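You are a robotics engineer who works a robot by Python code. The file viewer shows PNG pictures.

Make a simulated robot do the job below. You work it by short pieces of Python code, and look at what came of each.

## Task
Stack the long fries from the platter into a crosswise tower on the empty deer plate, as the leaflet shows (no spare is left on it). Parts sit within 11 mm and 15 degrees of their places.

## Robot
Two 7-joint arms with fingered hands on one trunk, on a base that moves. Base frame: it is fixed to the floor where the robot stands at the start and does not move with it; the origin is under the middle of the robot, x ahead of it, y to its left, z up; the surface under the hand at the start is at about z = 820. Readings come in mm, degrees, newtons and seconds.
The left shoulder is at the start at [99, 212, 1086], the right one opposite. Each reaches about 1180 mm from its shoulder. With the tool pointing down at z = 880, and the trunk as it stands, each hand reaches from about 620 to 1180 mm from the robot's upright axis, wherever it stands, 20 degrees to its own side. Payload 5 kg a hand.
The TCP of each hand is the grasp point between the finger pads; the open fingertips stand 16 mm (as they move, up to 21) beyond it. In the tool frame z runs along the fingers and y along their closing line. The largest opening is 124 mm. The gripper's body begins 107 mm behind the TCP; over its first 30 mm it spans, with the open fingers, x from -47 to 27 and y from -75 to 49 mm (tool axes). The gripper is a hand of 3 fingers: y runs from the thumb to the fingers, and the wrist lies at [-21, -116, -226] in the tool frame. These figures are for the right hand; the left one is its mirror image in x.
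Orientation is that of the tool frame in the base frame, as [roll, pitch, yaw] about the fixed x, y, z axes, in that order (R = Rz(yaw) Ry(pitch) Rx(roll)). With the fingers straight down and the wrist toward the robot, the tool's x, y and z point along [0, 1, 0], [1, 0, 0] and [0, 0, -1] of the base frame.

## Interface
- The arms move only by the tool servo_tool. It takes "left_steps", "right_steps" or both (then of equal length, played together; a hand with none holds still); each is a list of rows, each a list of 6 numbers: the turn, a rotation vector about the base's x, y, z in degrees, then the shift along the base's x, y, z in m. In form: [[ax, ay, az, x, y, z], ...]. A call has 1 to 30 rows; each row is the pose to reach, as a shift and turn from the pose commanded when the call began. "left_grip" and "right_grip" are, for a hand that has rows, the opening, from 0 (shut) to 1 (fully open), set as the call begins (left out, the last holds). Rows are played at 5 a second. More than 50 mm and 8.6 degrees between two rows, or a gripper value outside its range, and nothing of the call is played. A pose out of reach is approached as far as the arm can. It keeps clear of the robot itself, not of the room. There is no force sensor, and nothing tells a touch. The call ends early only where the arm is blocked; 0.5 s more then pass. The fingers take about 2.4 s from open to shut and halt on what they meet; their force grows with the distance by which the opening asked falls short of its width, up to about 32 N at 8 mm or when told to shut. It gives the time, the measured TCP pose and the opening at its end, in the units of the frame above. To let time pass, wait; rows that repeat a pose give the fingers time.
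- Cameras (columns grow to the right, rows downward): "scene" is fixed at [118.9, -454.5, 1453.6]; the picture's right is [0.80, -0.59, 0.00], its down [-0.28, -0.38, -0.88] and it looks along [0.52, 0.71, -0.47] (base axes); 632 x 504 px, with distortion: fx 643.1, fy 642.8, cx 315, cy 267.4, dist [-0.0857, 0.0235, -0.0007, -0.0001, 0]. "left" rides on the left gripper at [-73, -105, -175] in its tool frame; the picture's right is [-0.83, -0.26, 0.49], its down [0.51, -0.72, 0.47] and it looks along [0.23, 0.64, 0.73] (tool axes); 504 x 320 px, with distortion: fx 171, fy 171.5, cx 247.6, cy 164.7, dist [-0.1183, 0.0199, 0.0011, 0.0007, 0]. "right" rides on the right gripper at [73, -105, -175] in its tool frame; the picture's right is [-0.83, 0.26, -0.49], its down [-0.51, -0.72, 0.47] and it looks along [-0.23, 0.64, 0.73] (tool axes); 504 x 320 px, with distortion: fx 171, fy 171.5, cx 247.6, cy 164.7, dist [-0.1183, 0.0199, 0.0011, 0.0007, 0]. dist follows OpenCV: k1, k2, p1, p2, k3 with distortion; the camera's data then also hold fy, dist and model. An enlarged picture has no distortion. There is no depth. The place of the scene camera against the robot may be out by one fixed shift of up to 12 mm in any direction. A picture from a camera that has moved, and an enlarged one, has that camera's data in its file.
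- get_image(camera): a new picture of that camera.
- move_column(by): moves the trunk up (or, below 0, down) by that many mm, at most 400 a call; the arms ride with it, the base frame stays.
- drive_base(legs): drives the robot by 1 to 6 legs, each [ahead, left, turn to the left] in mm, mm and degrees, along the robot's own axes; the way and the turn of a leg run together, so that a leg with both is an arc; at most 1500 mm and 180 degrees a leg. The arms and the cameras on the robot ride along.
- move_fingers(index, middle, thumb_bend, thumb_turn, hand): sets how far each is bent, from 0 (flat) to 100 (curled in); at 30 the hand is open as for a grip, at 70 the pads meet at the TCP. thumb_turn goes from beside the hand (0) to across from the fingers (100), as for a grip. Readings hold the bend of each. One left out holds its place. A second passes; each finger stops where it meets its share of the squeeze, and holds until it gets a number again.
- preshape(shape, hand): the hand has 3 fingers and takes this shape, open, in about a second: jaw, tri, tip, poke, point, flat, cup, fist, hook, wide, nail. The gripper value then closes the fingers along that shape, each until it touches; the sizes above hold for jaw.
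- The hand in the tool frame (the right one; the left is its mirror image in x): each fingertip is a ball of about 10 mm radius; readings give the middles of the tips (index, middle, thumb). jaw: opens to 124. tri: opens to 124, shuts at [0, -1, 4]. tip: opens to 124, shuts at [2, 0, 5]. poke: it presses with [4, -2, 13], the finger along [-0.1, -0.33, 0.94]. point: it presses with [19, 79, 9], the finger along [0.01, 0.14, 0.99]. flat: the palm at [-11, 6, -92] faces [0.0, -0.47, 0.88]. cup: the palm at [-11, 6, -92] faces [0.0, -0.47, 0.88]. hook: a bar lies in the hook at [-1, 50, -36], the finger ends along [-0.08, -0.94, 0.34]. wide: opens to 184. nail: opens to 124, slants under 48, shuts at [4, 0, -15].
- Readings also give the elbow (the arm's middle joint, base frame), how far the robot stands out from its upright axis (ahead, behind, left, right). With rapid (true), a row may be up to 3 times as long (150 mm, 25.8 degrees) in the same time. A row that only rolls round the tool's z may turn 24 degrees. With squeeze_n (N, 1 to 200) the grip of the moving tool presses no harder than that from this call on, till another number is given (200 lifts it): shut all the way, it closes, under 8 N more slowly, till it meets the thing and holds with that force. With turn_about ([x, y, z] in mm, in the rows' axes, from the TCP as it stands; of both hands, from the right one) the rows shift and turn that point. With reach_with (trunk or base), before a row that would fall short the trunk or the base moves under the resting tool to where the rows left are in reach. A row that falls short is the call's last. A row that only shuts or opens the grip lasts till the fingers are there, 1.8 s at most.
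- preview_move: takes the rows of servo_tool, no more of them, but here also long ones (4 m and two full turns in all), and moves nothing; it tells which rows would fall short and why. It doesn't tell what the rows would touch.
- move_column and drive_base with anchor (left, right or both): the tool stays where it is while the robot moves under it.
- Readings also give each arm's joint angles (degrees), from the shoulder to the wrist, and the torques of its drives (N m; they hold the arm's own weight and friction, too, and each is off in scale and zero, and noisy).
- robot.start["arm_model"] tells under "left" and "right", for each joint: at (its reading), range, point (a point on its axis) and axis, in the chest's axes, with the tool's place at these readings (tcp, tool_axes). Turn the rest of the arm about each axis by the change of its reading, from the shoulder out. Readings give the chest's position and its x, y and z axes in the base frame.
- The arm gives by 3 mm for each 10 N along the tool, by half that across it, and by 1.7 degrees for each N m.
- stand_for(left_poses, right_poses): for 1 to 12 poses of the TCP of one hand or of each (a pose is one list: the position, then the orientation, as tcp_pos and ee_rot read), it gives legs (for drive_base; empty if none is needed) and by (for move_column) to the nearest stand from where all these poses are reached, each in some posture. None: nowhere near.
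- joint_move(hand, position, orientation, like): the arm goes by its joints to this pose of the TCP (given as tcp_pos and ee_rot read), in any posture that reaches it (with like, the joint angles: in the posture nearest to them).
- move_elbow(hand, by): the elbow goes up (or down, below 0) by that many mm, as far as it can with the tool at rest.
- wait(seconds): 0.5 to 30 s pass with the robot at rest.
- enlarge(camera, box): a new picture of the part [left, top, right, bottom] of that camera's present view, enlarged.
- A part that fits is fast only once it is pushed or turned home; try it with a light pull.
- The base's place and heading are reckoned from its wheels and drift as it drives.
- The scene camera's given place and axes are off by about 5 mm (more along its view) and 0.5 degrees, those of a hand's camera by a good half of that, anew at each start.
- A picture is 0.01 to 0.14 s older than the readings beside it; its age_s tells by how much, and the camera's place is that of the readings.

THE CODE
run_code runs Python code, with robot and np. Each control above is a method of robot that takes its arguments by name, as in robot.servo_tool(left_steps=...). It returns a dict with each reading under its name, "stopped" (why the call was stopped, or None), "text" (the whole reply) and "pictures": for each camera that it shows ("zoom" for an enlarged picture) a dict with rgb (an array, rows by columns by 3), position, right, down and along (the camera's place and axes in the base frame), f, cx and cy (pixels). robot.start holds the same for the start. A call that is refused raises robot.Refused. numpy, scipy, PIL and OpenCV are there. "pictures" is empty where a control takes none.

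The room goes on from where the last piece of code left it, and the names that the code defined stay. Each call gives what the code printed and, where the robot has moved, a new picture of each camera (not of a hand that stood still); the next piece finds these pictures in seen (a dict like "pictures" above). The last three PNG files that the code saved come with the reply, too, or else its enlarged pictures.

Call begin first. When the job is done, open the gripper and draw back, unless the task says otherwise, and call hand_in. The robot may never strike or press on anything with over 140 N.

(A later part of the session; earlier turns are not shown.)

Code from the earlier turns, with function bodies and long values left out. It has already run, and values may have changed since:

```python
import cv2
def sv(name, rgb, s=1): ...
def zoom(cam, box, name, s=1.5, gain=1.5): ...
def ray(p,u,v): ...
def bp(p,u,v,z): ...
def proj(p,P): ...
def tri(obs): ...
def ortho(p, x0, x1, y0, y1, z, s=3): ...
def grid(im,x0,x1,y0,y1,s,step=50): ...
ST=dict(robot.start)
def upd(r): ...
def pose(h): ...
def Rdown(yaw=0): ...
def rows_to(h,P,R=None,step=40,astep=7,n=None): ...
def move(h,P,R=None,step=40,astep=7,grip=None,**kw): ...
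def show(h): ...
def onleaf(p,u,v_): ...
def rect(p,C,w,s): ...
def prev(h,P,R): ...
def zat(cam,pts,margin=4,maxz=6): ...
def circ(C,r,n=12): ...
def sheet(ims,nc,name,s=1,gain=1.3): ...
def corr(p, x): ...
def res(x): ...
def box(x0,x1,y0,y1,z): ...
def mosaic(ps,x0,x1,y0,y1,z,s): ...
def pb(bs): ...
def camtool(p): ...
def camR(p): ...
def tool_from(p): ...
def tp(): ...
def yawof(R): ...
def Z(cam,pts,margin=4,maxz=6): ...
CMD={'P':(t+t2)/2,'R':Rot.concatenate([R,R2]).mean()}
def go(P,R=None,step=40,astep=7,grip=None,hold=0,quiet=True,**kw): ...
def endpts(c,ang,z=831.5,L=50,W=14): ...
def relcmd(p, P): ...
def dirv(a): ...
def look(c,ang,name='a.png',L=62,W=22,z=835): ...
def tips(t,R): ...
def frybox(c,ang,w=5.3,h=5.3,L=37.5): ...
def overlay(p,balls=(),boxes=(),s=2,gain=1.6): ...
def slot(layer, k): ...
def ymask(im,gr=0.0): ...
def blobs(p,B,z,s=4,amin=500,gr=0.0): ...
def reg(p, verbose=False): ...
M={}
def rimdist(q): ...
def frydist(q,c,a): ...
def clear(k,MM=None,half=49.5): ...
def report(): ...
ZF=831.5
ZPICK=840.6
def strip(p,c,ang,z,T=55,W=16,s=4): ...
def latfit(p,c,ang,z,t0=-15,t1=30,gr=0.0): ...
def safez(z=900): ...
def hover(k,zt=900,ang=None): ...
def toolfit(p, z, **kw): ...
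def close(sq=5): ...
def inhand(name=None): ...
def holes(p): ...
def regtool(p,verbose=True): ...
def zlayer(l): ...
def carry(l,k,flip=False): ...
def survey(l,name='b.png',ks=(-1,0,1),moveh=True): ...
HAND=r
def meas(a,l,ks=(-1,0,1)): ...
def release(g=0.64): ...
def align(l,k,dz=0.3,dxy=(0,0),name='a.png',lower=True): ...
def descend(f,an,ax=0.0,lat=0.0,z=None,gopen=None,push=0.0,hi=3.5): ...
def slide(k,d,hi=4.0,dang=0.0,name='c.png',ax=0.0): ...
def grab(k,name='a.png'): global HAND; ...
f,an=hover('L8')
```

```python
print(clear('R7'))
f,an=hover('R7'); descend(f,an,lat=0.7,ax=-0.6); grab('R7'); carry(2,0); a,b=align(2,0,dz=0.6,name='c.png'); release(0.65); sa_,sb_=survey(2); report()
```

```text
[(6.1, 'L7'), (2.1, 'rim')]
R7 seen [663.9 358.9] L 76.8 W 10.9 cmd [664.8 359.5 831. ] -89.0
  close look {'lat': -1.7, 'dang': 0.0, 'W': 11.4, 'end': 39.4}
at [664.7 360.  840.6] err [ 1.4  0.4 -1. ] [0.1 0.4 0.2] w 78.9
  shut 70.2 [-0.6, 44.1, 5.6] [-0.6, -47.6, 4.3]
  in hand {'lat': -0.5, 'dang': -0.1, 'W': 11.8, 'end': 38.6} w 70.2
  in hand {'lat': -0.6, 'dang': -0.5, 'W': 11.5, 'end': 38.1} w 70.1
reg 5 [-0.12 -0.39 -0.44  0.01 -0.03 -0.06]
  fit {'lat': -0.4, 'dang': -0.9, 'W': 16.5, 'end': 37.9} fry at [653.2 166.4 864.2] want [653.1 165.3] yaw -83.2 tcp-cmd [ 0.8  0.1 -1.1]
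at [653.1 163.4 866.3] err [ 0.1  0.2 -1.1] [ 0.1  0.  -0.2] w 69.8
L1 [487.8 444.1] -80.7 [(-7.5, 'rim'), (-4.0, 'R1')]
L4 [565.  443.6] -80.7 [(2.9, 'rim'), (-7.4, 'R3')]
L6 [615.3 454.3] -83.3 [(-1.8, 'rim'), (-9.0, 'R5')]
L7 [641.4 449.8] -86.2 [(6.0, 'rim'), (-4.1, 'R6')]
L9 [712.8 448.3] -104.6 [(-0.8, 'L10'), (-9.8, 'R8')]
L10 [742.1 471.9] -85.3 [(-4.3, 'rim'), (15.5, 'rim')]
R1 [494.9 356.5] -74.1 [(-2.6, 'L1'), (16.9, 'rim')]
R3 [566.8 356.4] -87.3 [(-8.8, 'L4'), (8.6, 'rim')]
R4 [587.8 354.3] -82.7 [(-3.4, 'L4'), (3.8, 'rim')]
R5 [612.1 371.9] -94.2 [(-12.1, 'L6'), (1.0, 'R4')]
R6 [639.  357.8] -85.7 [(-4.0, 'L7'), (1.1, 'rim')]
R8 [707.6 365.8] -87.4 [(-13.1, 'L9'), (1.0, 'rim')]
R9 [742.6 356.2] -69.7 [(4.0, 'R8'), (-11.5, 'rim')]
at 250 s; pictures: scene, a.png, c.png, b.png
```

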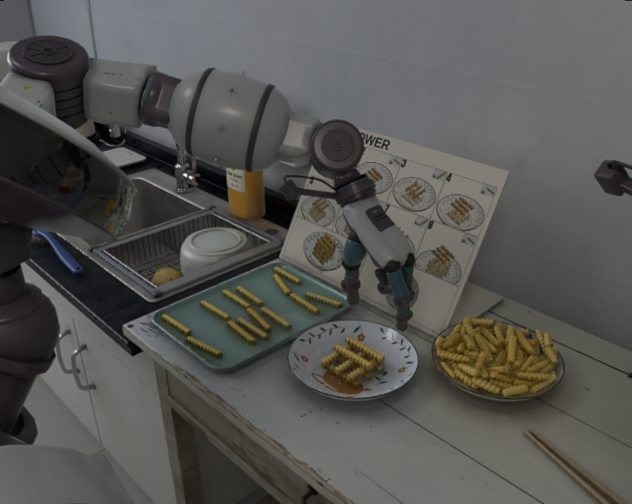

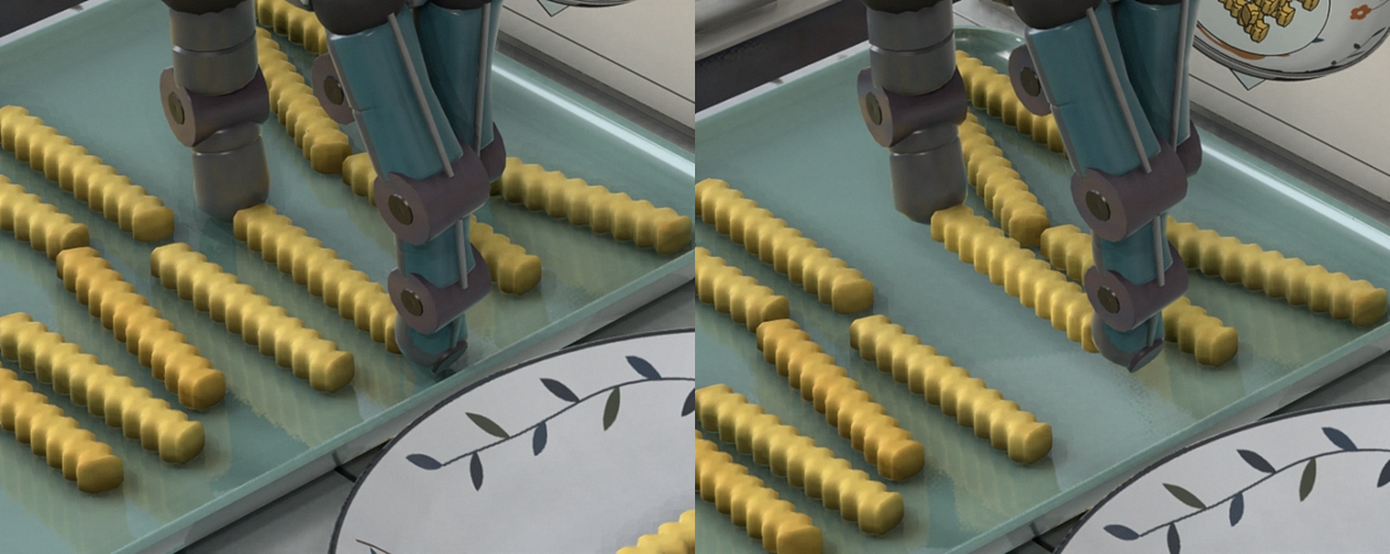

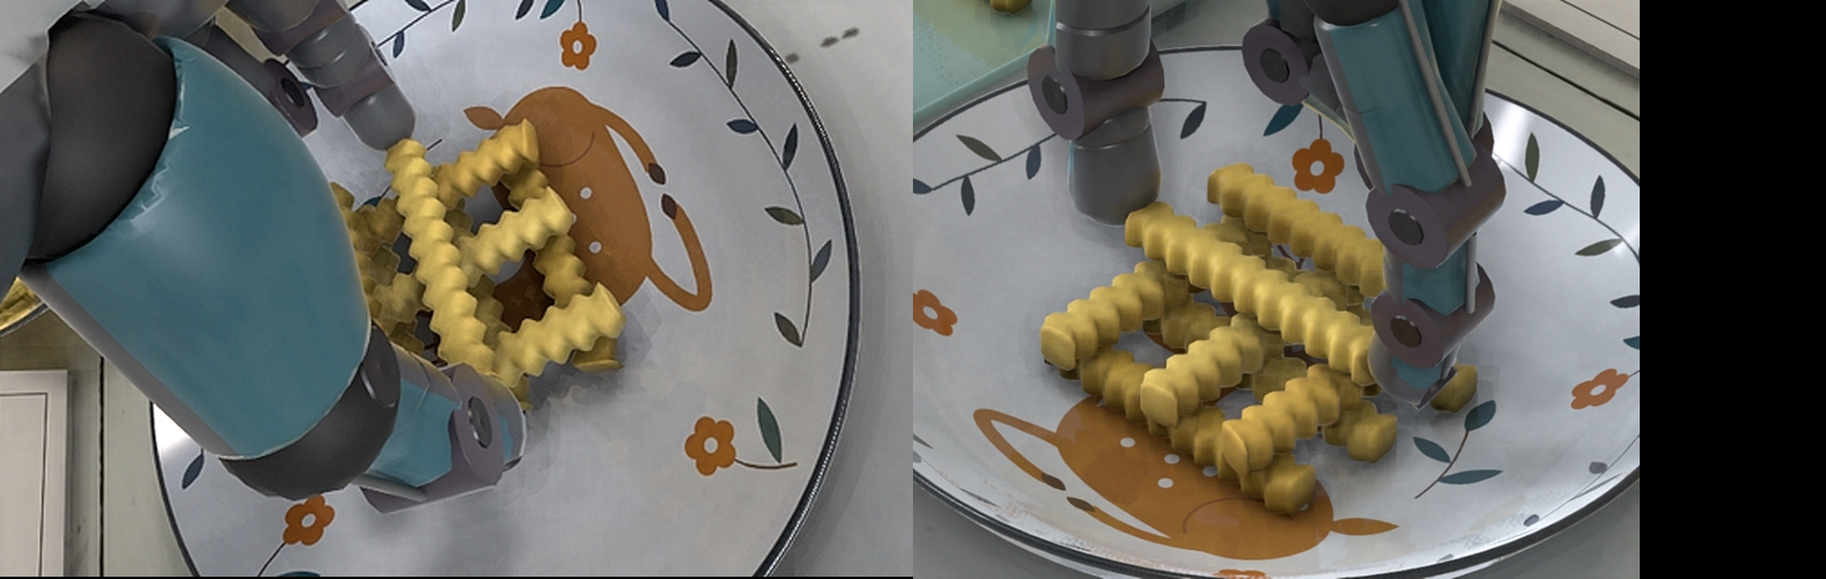

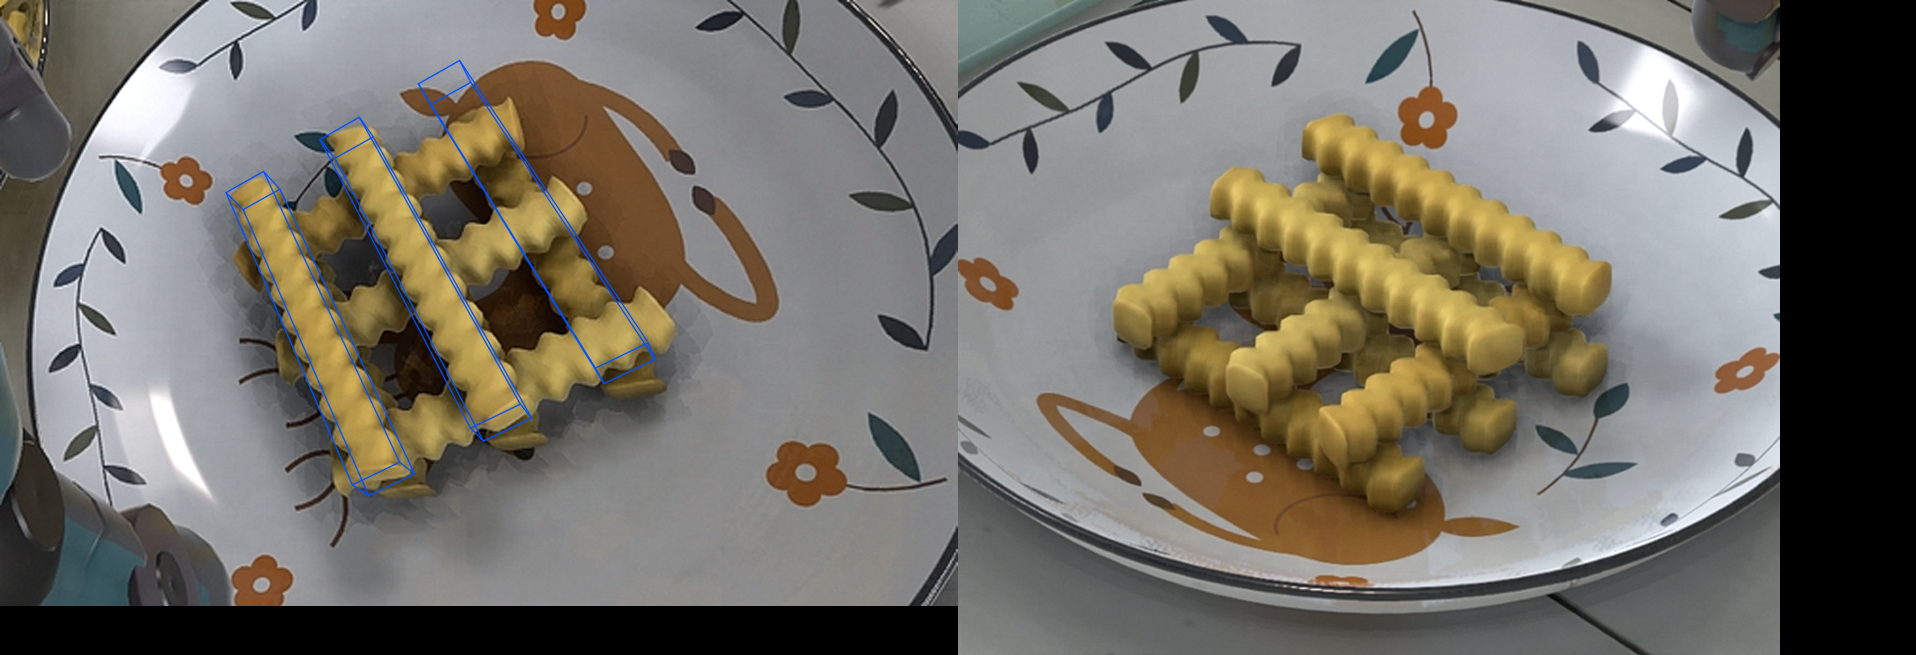

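```python
def sweep(f,an,side,ax=0.0,lat=0.7,g=0.65,hi=1.2,name='c.png',over=1.0):
    T=f+(0.3+ax)*dirv(an)+lat*dirv(an+90)
    go([T[0],T[1],868],an,step=20,grip=g); go([T[0],T[1],855],step=8,hold=1)
    p=Z('left',endpts(f,an,L=62,W=22)); r=toolfit(p,ZF+(p['tcp'][2]-CMD['P'][2])*0.5)
    print('  close look',{k:round(v,1) for k,v in r.items()})
    dl=np.clip(r['lat']+0.2+lat,-2.5,2.5) if 9.5<r['W']<13 else 0
    da=np.clip(r['end']-(39.0-ax),-2.5,2.5) if abs(r['end']-(39.0-ax))<4.5 else 0
    T=T+dl*dirv(an+90)+da*dirv(an); n_=dirv(an+90)
    S=T+side*n_; go([S[0],S[1],855],step=10); go([S[0],S[1],ZPICK+hi],step=4,hold=1,quiet=False)
    a0,b0=look(f,an,None,W=30)
    E_=T-np.sign(side)*over*n_; go([E_[0],E_[1],ZPICK+hi],step=2.5); go([T[0],T[1],ZPICK+hi],step=2,hold=1)
    a1,b1=look(f,an,None,W=30)
    p=Z('left',endpts(f,an,L=62,W=22)); r=toolfit(p,ZF+(p['tcp'][2]-CMD['P'][2])*0.5)
    print('  swept',{k:round(v,1) for k,v in r.items()})
    if 9.5<r['W']<13: T=T+np.clip(r['lat']+0.2+lat,-2.5,2.5)*n_
    go([T[0],T[1],ZPICK],step=2,hold=1,quiet=False)
    sheet([b0['rgb'],b1['rgb'],a0['rgb'],a1['rgb']],2,name,1.1,1.6)
f,an=hover('L7'); sweep(f,an,+13)
```

```text
L7 seen [639.3 448.7] L 76.2 W 10.8 cmd [639.5 448.1 834.2] -86.2
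  close look {'lat': -1.6, 'dang': -0.1, 'W': 11.4, 'end': 39.9}
at [652.6 447.8 841.8] err [ 0.2 -0.1 -1. ] [-0.   0.2 -0. ] w 81.1
  swept {'lat': 0.5, 'dang': -0.3, 'W': 11.8, 'end': 38.4}
at [641.  447.  840.6] err [-0.5 -0.5  0.3] [-0.   0.2 -0.1] w 81.1
at 259 s; pictures: scene, left, c.png
```

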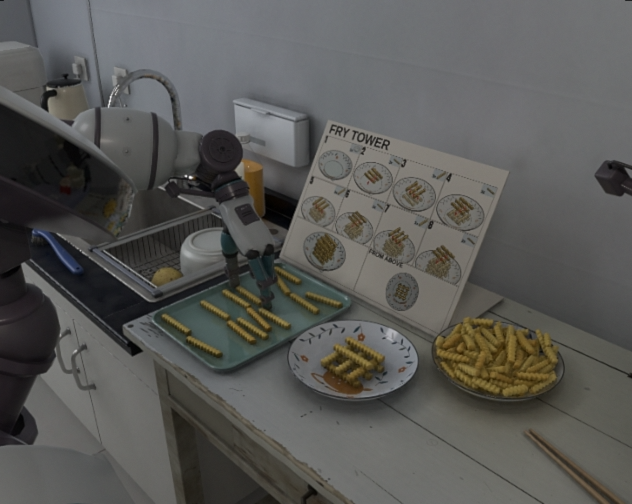

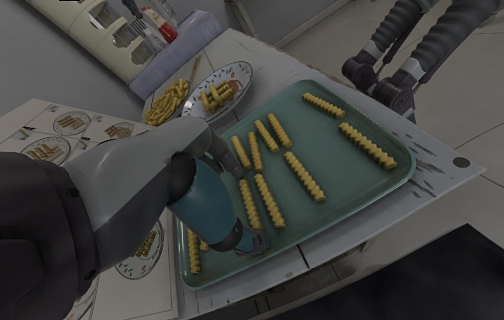

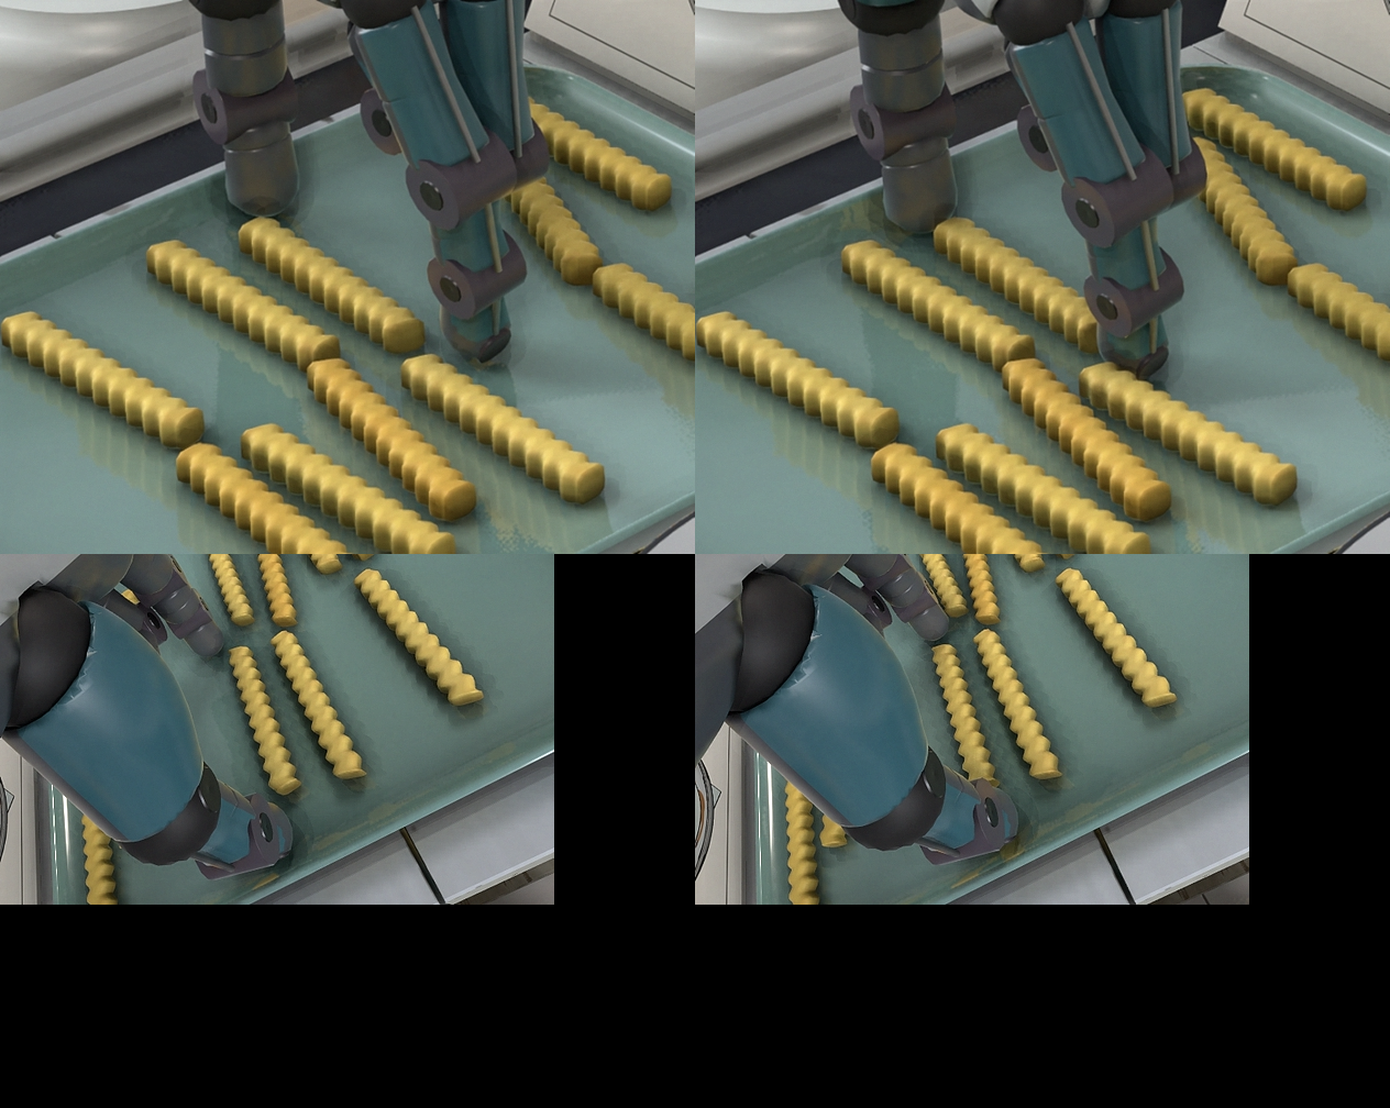

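```python
grab('L7'); carry(2,-1); a,b=align(2,-1,dz=0.6,name='c.png'); release(0.65); sa_,sb_=survey(2)
def remap(name='a.png'):
    safez(max(925,CMD['P'][2])); go([650,380,max(960,CMD['P'][2])],-45); go([660,520,1000],-15,hold=1)
    ps=[Z('left',box(470,780,290,520,830)),Z('left',box(480,600,300,510,830)),Z('left',box(580,680,300,510,830)),Z('left',box(670,780,300,510,830))]
    B=(450,800,270,540); bs=[b for b in blobs(ps[0],B,ZF)]
    for k in M:
        b_=min(bs,key=lambda b:np.linalg.norm(b['c']-M[k][0]))
        if np.linalg.norm(b_['c']-M[k][0])<14 and b_['W']<16 and 68<b_['L']<84: M[k]=[b_['c'],b_['ang']]
        else: print('keep',k)
    im=grid(mosaic(ps,*B,833,2.6),*B,2.6)
    for k in M: cv2.putText(im,k,(int((540-M[k][0][1])*2.6)-10,int((800-M[k][0][0])*2.6)+4),0,0.5,(0,0,0),2)
    sv(name,np.clip(im*1.3,0,255)); report()
remap()
```

```text
shut 70.4 [0.1, 44.9, 5.5] [-0.3, -46.2, 4.3]
  in hand {'lat': -1.2, 'dang': -0.0, 'W': 11.6, 'end': 39.4} w 70.4
  in hand {'lat': -1.4, 'dang': 0.2, 'W': 11.3, 'end': 39.4} w 70.3
reg 5 [-0.42 -0.46  0.82  0.05 -0.02  0.03]
  fit {'lat': -0.3, 'dang': -1.9, 'W': 16.1, 'end': 39.4} fry at [627.4 161.7 864.7] want [627.2 162.2] yaw -83.1 tcp-cmd [ 1.5 -0.1 -0.5]
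at [627.1 161.8 865.8] err [ 1.2 -0.2  0.9] [-0.   0.1 -0. ] w 68.7
L1 [485.9 441.9] -80.9 [(-6.1, 'rim'), (-4.1, 'R1')]
L4 [563.4 440.8] -80.9 [(5.5, 'rim'), (-7.5, 'R3')]
L6 [613.8 451.3] -83.5 [(1.0, 'rim'), (-9.3, 'R5')]
L9 [711.2 445. ] -104.6 [(-0.8, 'L10'), (-9.8, 'R8')]
L10 [740.5 469.1] -85.1 [(-1.4, 'rim'), (17.3, 'rim')]
R1 [493.  353.8] -74.2 [(-2.7, 'L1'), (14.5, 'rim')]
R3 [565.1 353.4] -87.4 [(-9.0, 'L4'), (5.8, 'rim')]
R4 [586.2 351.4] -82.7 [(-3.2, 'L4'), (1.1, 'rim')]
R5 [610.6 368.7] -94.3 [(-12.3, 'L6'), (1.0, 'R4')]
R6 [633.9 354.3] -81.4 [(-2.2, 'R5'), (-1.8, 'rim')]
R8 [706.  362.7] -87.3 [(-13.4, 'L9'), (-2.0, 'rim')]
R9 [740.9 353.3] -69.5 [(3.8, 'R8'), (-14.2, 'rim')]
at 277 s; pictures: scene, left, c.png, b.png, a.png
```

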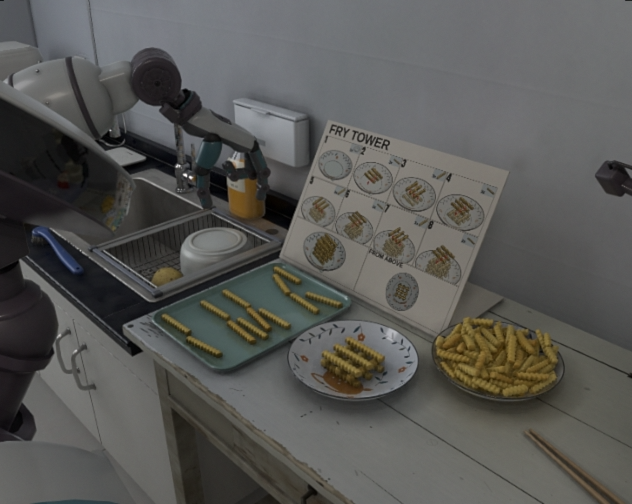

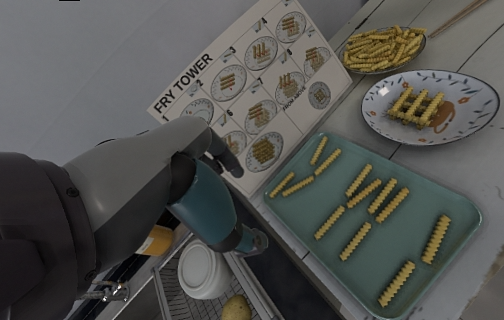

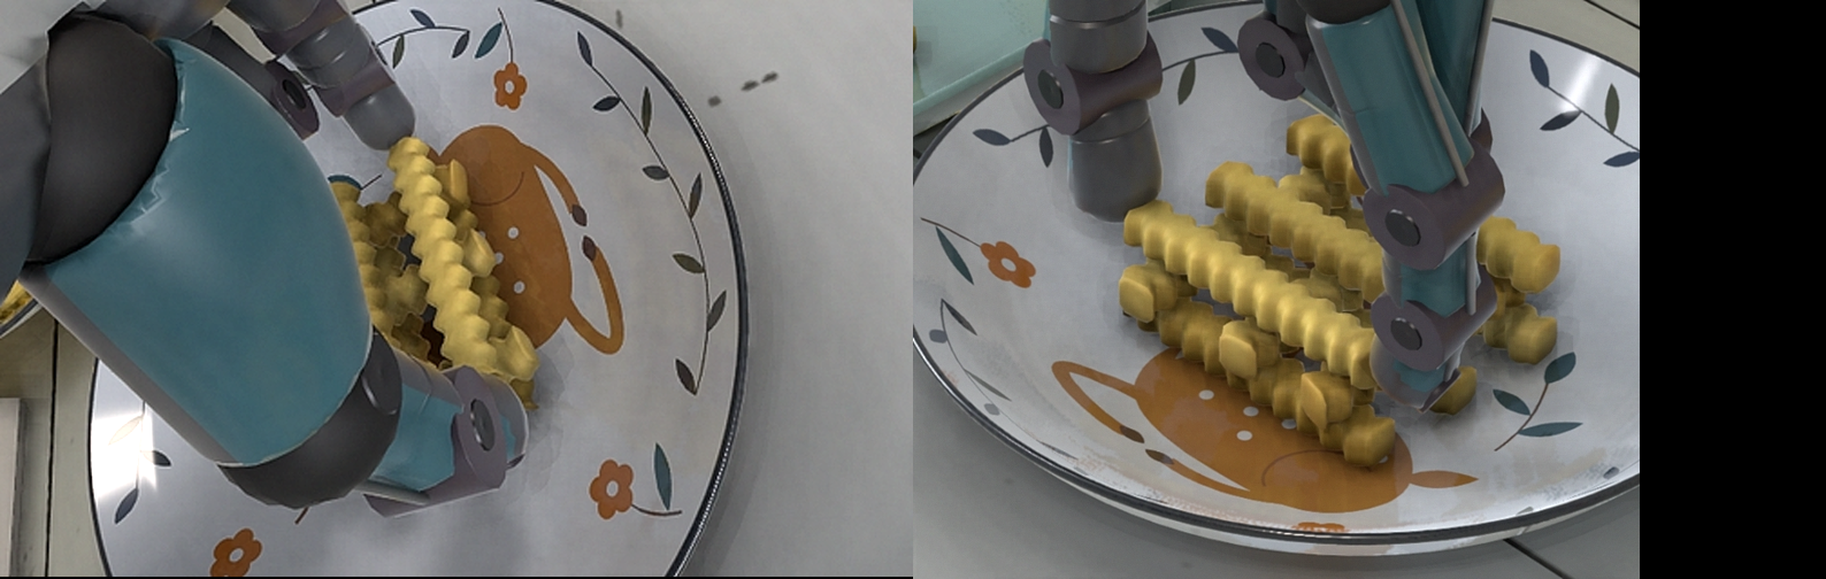

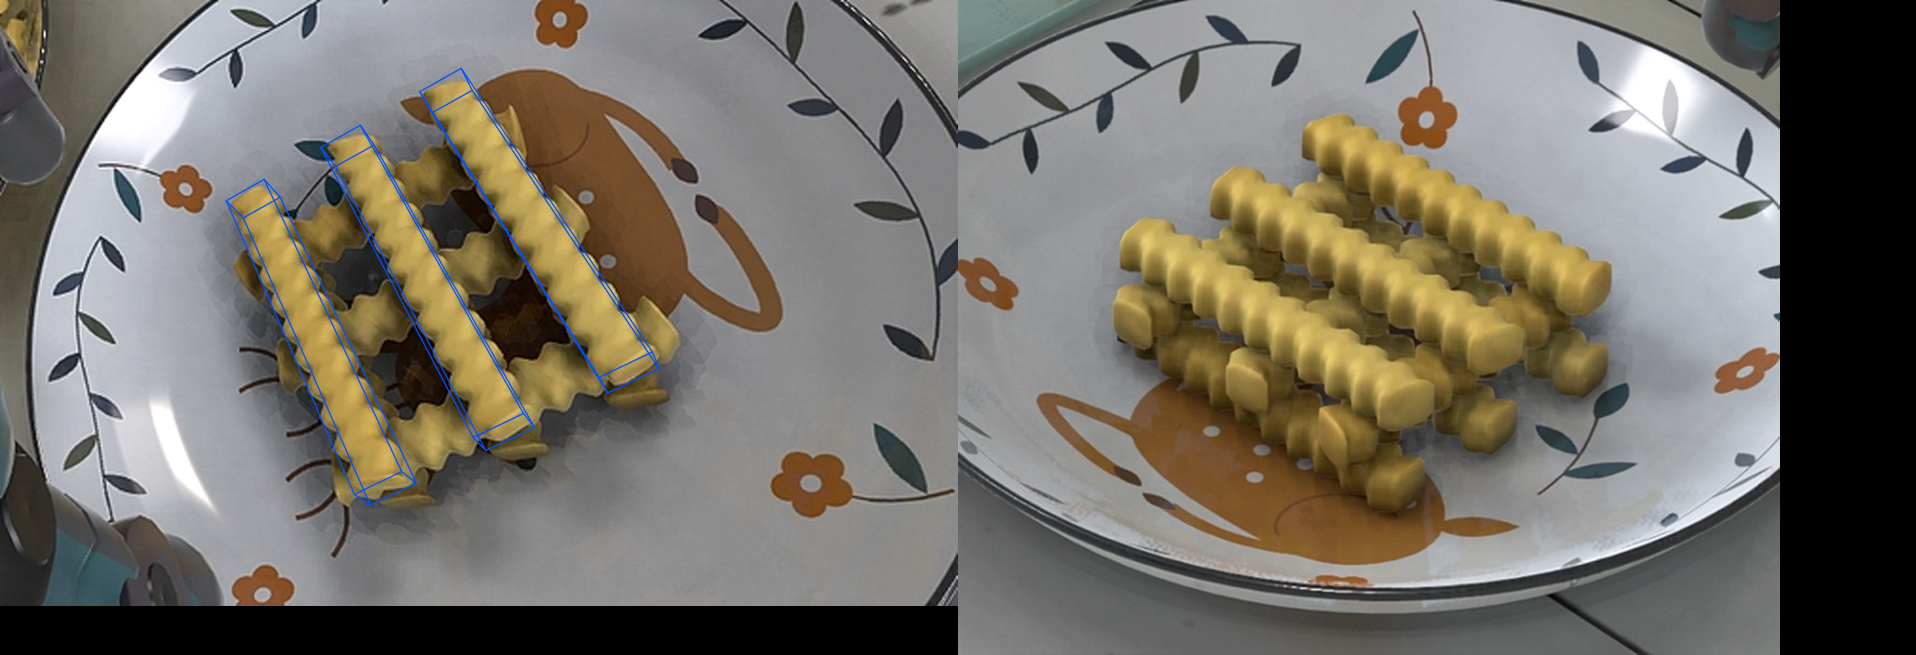

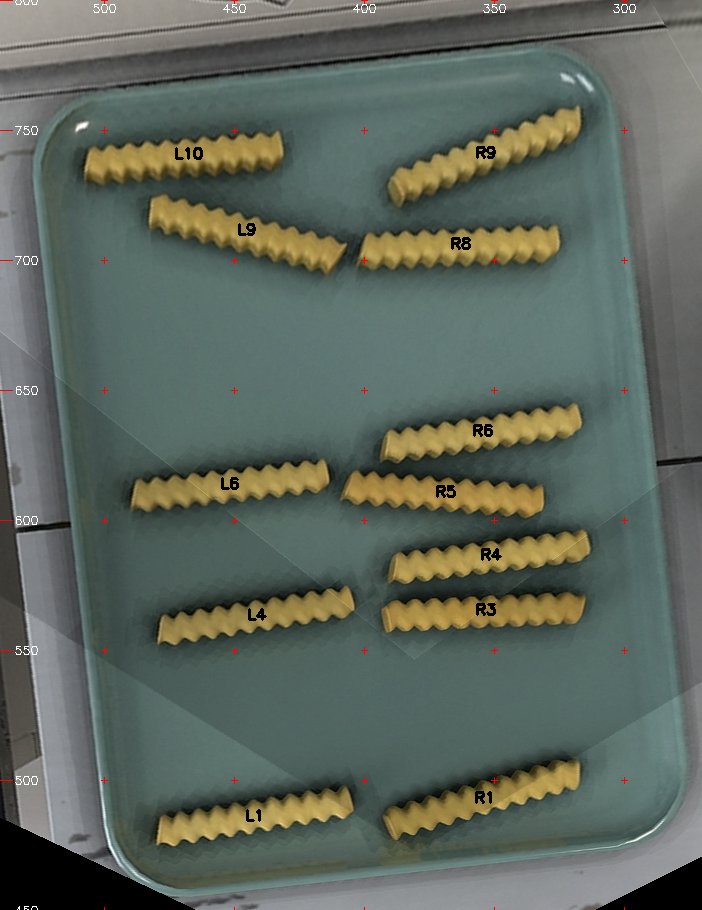

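```python
PLC=np.array([620.4,401.1]); LH=10.25
def sweep(f,an,side,ax=0.0,lat=0.7,g=0.65,hi=1.2,name='c.png',over=1.0):
    T=f+(0.3+ax)*dirv(an)+lat*dirv(an+90)
    go([T[0],T[1],868],an,step=20,grip=g); go([T[0],T[1],855],step=8,hold=1)
    p=Z('left',endpts(f,an,L=62,W=22)); r=toolfit(p,ZF+(p['tcp'][2]-CMD['P'][2])*0.5)
    print('  close look',{k:round(v,1) for k,v in r.items()})
    dl=np.clip(r['lat']+0.2+lat,-2.5,2.5) if 9.5<r['W']<13 else 0
    da=np.clip(r['end']-(39.0-ax),-2.5,2.5) if abs(r['end']-(39.0-ax))<4.5 else 0
    T=T+dl*dirv(an+90)+da*dirv(an); n_=dirv(an+90)
    S=T+side*n_; go([S[0],S[1],855],step=10); go([S[0],S[1],ZPICK+hi],step=4,hold=1,quiet=False)
    a0,b0=look(f,an,None,W=30)
    E_=T-np.sign(side)*over*n_; go([E_[0],E_[1],ZPICK+hi],step=2.5); go([T[0],T[1],ZPICK+hi],step=2,hold=1)
    a1,b1=look(f,an,None,W=30)
    p=Z('left',endpts(f,an,L=62,W=22)); r=toolfit(p,ZF+(p['tcp'][2]-CMD['P'][2])*0.5)
    print('  swept',{k:round(v,1) for k,v in r.items()})
    assert abs(r['dang'])<3.5 and abs(r['lat'])<4
    if 9.5<r['W']<13: T=T+np.clip(r['lat']+0.2+lat,-2.5,2.5)*n_*0.6
    go([T[0],T[1],ZPICK],step=2,hold=1,quiet=False)
    return [b0['rgb'],b1['rgb']]
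def grab(k,name='a.png',extra=()):
    global HAND
    close(); 
    assert 67<ST['left_gripper_width']<76
    r0,a1,b1=inhand(None); go(CMD['P']+[0,0,24],step=6); r1,a2,b2=inhand(None)
    HAND=dict(r0); HAND['dang']=float(np.clip(r0['dang'],-1.2,0.5)); HAND['lat']=float(np.clip(r0['lat'],-1.5,1))
    ims=list(extra)+[b1['rgb'],b2['rgb']]
    sheet(ims,len(ims),name,0.75 if extra else 1.0,1.6)
    assert 67<ST['left_gripper_width']<76
    del M[k]
f,an=hover('R6'); ex=sweep(f,an,+10,ax=-1.5); grab('R6',extra=ex); carry(3,1); a,b=align(3,1,dz=0.6,dxy=(0.5,0),name='c.png')
```

```text
R6 seen [633.6 354.8] L 76.2 W 10.6 cmd [633.9 355.3 832. ] -81.5
  close look {'lat': -0.7, 'dang': -0.3, 'W': 11.3, 'end': 39.1}
at [644.3 359.4 841.8] err [-0.5  1.  -1.6] [-0.   0.3  0.1] w 77.6
  swept {'lat': -1.4, 'dang': -0.0, 'W': 11.5, 'end': 42.4}
at [634.1 357.9 840.6] err [ 1.6  0.8 -0.3] [-0.1  0.3  0.1] w 77.6
  shut 69.3 [0.2, 44.9, 5.1] [0.5, -45.5, 3.3]
  in hand {'lat': -1.5, 'dang': -0.2, 'W': 11.5, 'end': 38.9} w 69.3
  in hand {'lat': -1.6, 'dang': -0.5, 'W': 11.4, 'end': 38.9} w 69.1
reg 5 [ 0.29 -0.01 -0.34 -0.01  0.02 -0.02]
  fit {'lat': -2.7, 'dang': 1.7, 'W': 12.9, 'end': 39.4} fry at [650.6 190.9 875.2] want [650.5 191.2] yaw 6.6 tcp-cmd [ 0.5  1.2 -0.6]
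at [650.6 191.6 876. ] err [ 0.4  1.5 -1.5] [-0.3  0.2  0.1] w 69.8
at 297 s; pictures: scene, left, a.png, c.png
```

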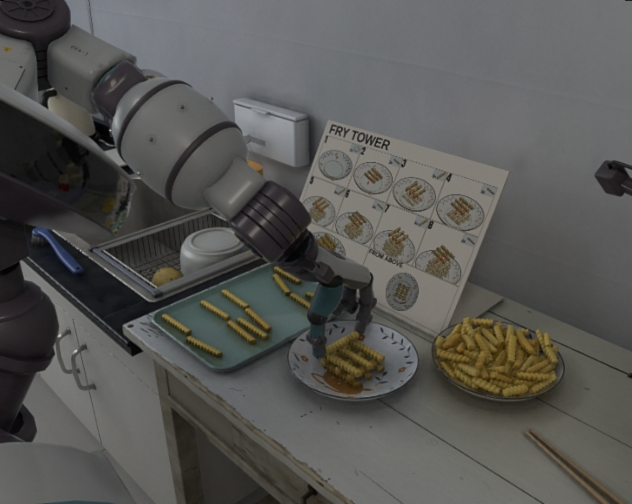

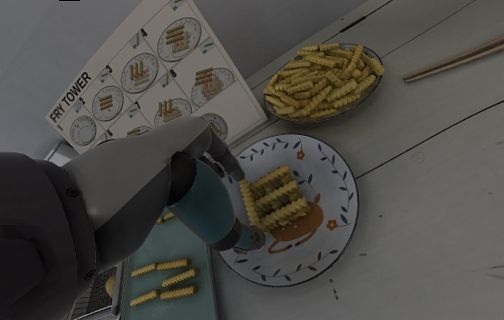

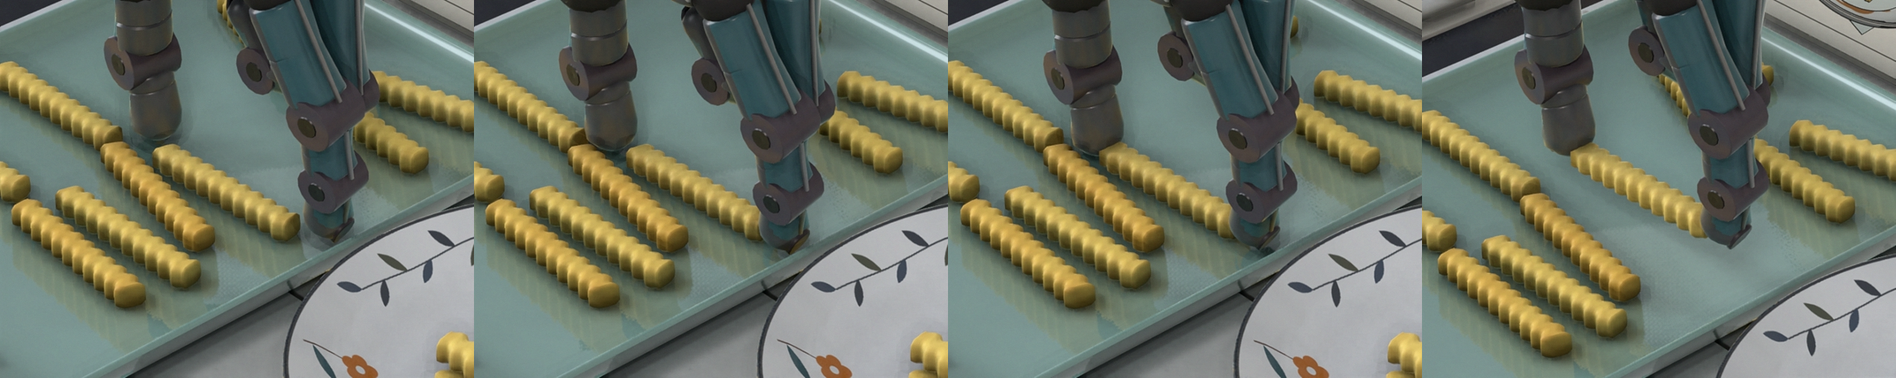

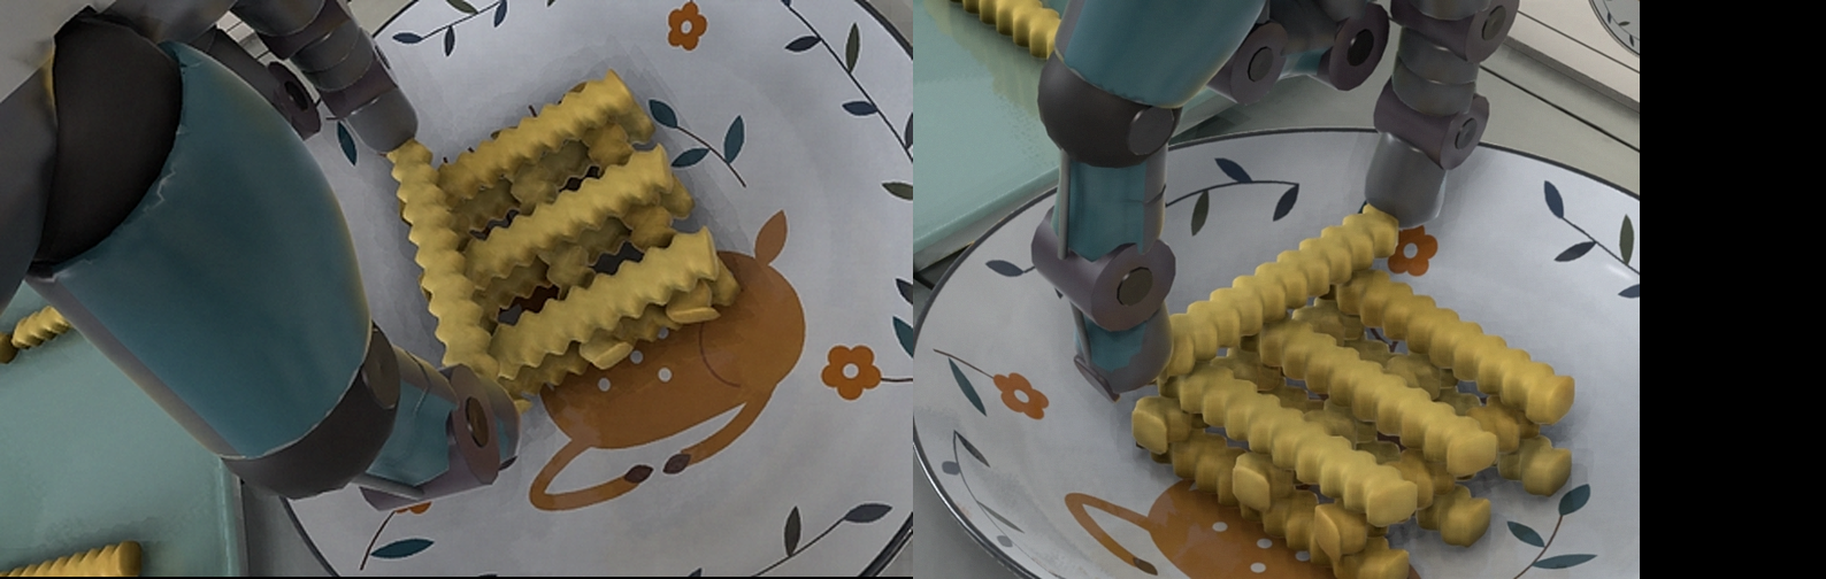

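```python
release(0.65); sa_,sb_=survey(3,name='b.png')
f,an=hover('R4'); ex=sweep(f,an,+10,ax=-1.0); grab('R4',extra=ex); carry(3,0); a,b=align(3,0,dz=0.6,dxy=(0.5,0),name='c.png')
```

```text
R4 seen [585.6 351. ] L 76.2 W 11.0 cmd [585.7 352.2 831.2] -82.6
  close look {'lat': -0.3, 'dang': -0.2, 'W': 11.6, 'end': 39.4}
at [596.7 355.  841.8] err [ 1.  -0.2 -0.5] [ 0.3  0.1 -0.1] w 81.1
  swept {'lat': 0.1, 'dang': -0.1, 'W': 11.9, 'end': 41.9}
at [587.4 353.7 840.6] err [-0.3  2.5  0.9] [ 0.3  0.1 -0.1] w 81.2
  shut 70.7 [0.0, 44.6, 4.3] [0.3, -46.0, 4.2]
  in hand {'lat': -1.6, 'dang': -0.1, 'W': 11.7, 'end': 39.1} w 70.7
  in hand {'lat': 0.6, 'dang': -5.1, 'W': 14.4, 'end': 38.9} w 70.6
reg 5 [-0.1  -0.6  -0.16  0.07  0.01  0.04]
  fit {'lat': -0.8, 'dang': -1.3, 'W': 15.7, 'end': 39.1} fry at [653.4 163.4 875.1] want [653.6 165.3] yaw 7.0 tcp-cmd [-0.  -0.4 -0.5]
at [654.1 167.3 876.1] err [ 0.1 -0.1 -0.5] [-0.3  0.2  0.3] w 70.4
at 322 s; pictures: scene, left, b.png, a.png, c.png
```

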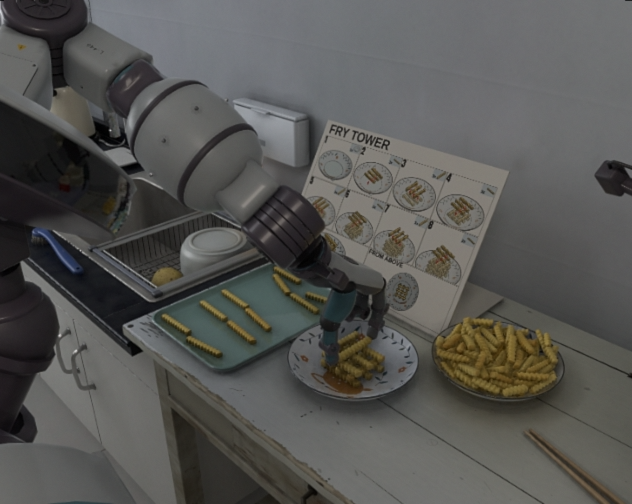

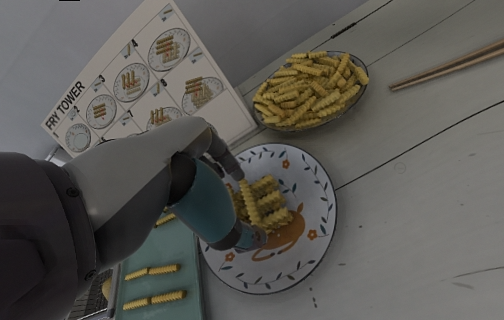

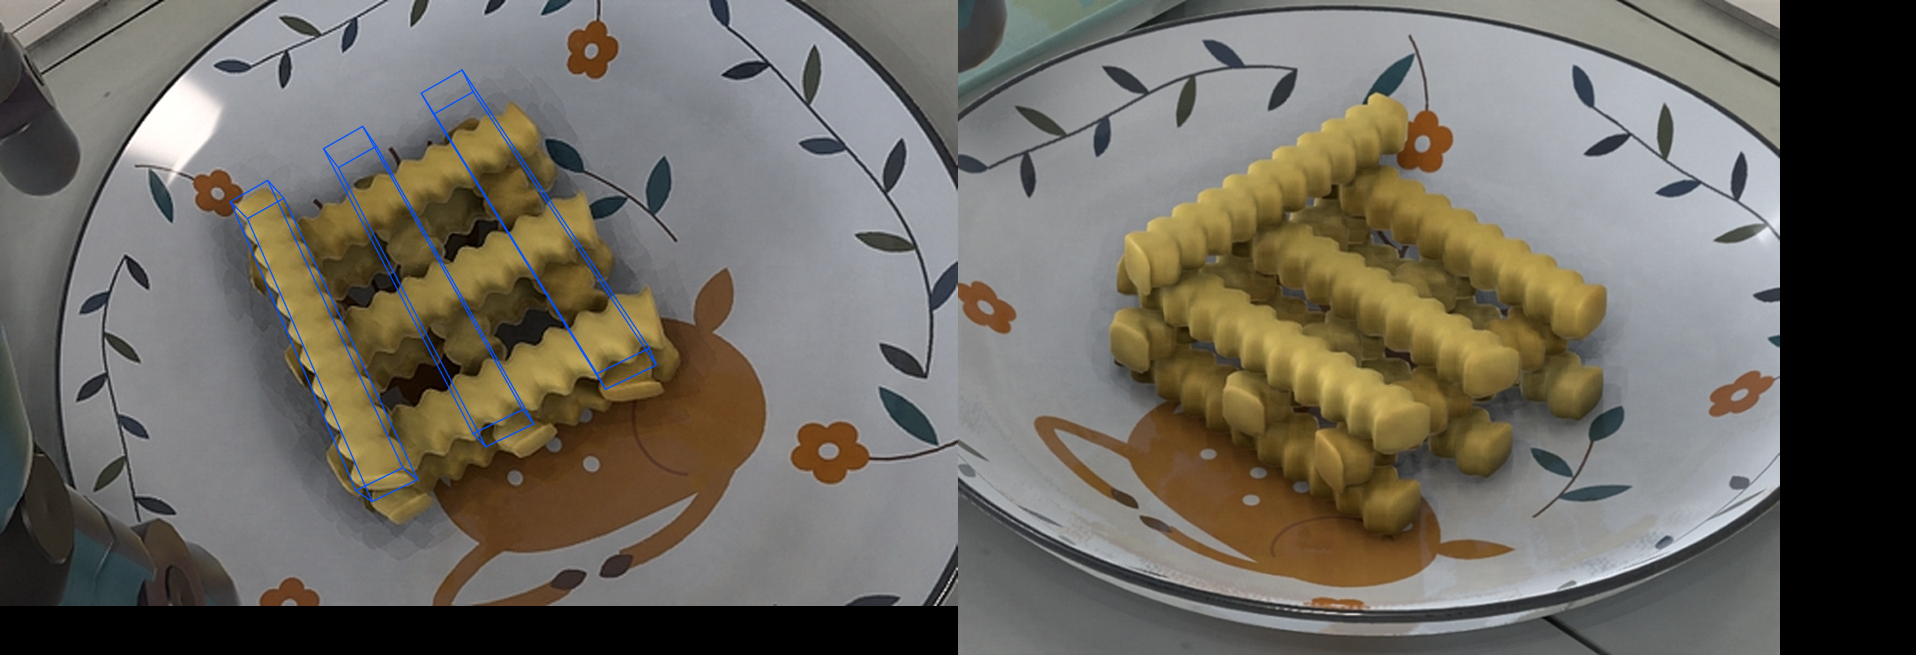

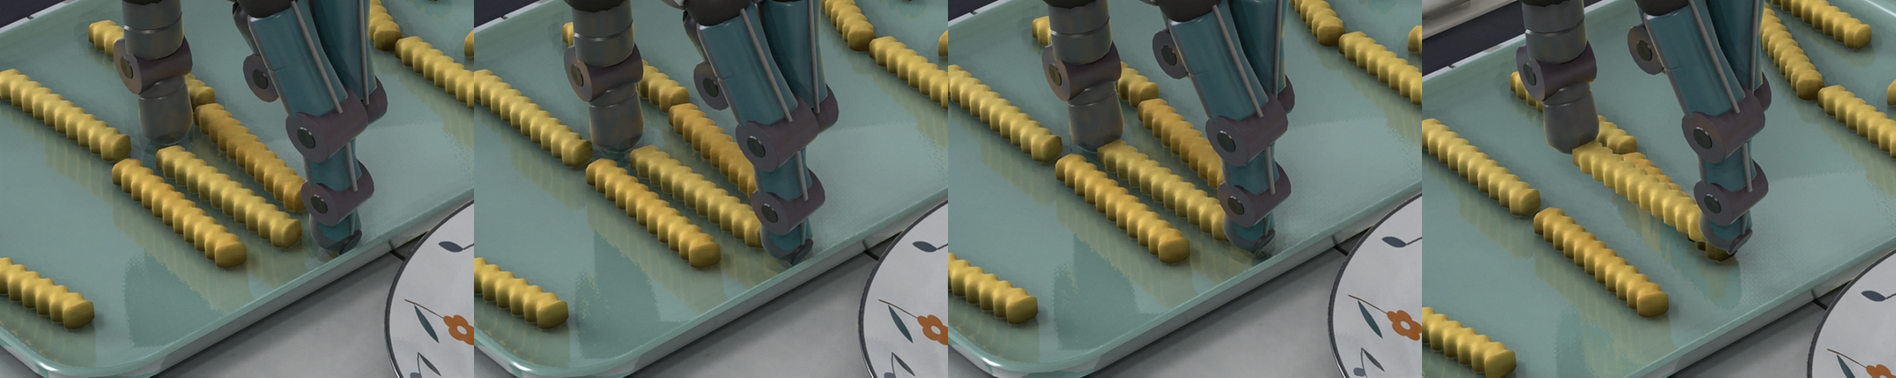

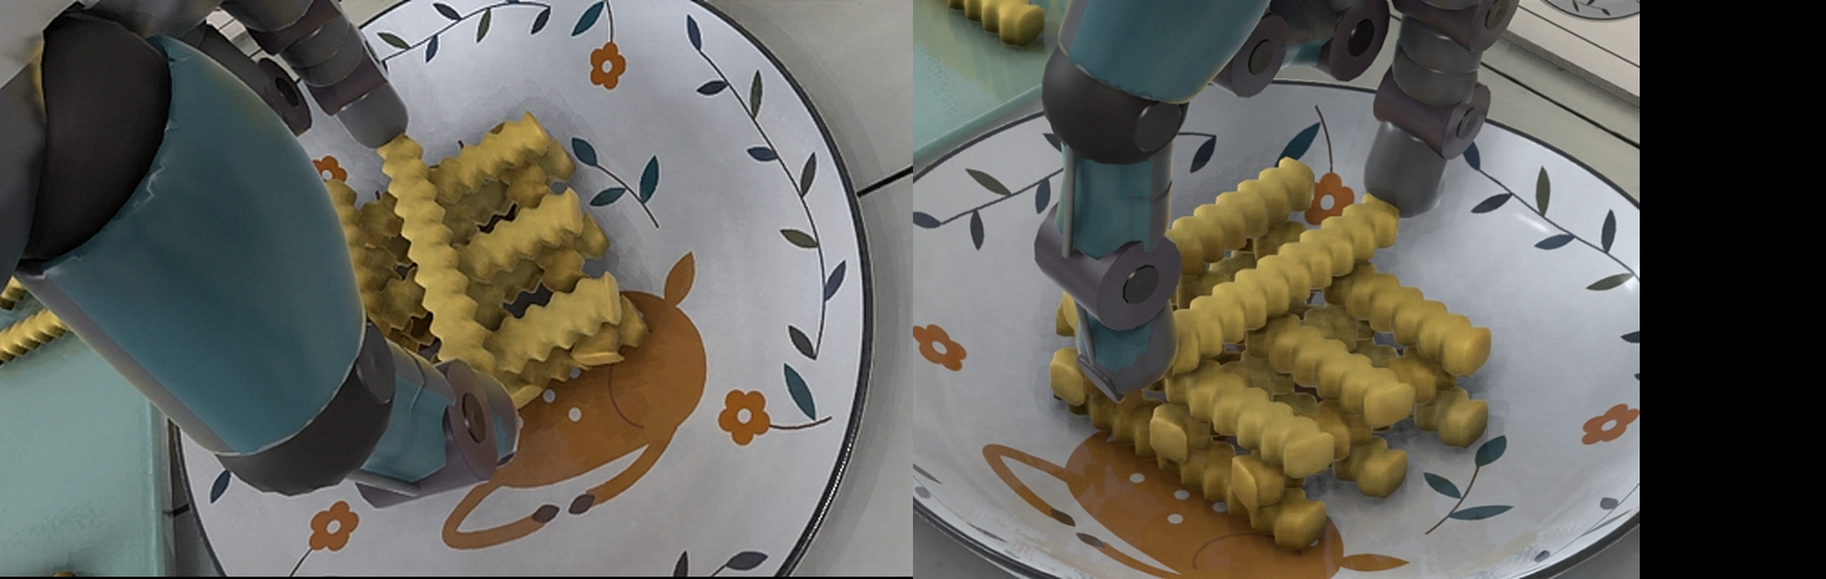

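```python
release(0.65); sa_,sb_=survey(3,name='b.png')
M['L4']=[np.array([561.,441.]),-85]
f,an=hover('L4'); ex=sweep(f,an,+21,ax=0.0); grab('L4',extra=ex); carry(3,-1); a,b=align(3,-1,dz=0.6,dxy=(0.5,0),name='c.png')
```

```text
L4 seen [560.3 442.1] L 76.5 W 10.6 cmd [560.4 442.3 831.5] -84.9
  close look {'lat': -1.3, 'dang': -0.2, 'W': 11.3, 'end': 38.6}
at [581.7 444.3 841.8] err [0.3 0.3 0.5] [0. 0. 0.] w 80.1
  swept {'lat': -1.5, 'dang': -0.1, 'W': 11.4, 'end': 40.1}
at [560.4 442.4 840.6] err [0.8 1.1 0.2] [-0.1 -0.   0. ] w 80.5
  shut 71.2 [0.0, 43.7, 4.8] [0.2, -47.2, 4.4]
  in hand {'lat': -1.2, 'dang': -0.3, 'W': 11.4, 'end': 39.1} w 71.2
  in hand {'lat': -1.3, 'dang': -0.6, 'W': 11.3, 'end': 38.4} w 70.8
reg 3 [-0.31  0.21 -0.4  -0.02 -0.02  0.04]
  fit {'lat': -0.3, 'dang': -1.4, 'W': 16.5, 'end': 38.4} fry at [654.6 138.4 874.7] want [656.7 139.4] yaw 6.6 tcp-cmd [-0.8  0.6 -1.5]
at [659.2 140.5 876.5] err [ 1.1  0.8 -1.1] [-0.3  0.1  0.1] w 71.2
at 348 s; pictures: scene, left, b.png, a.png, c.png
```

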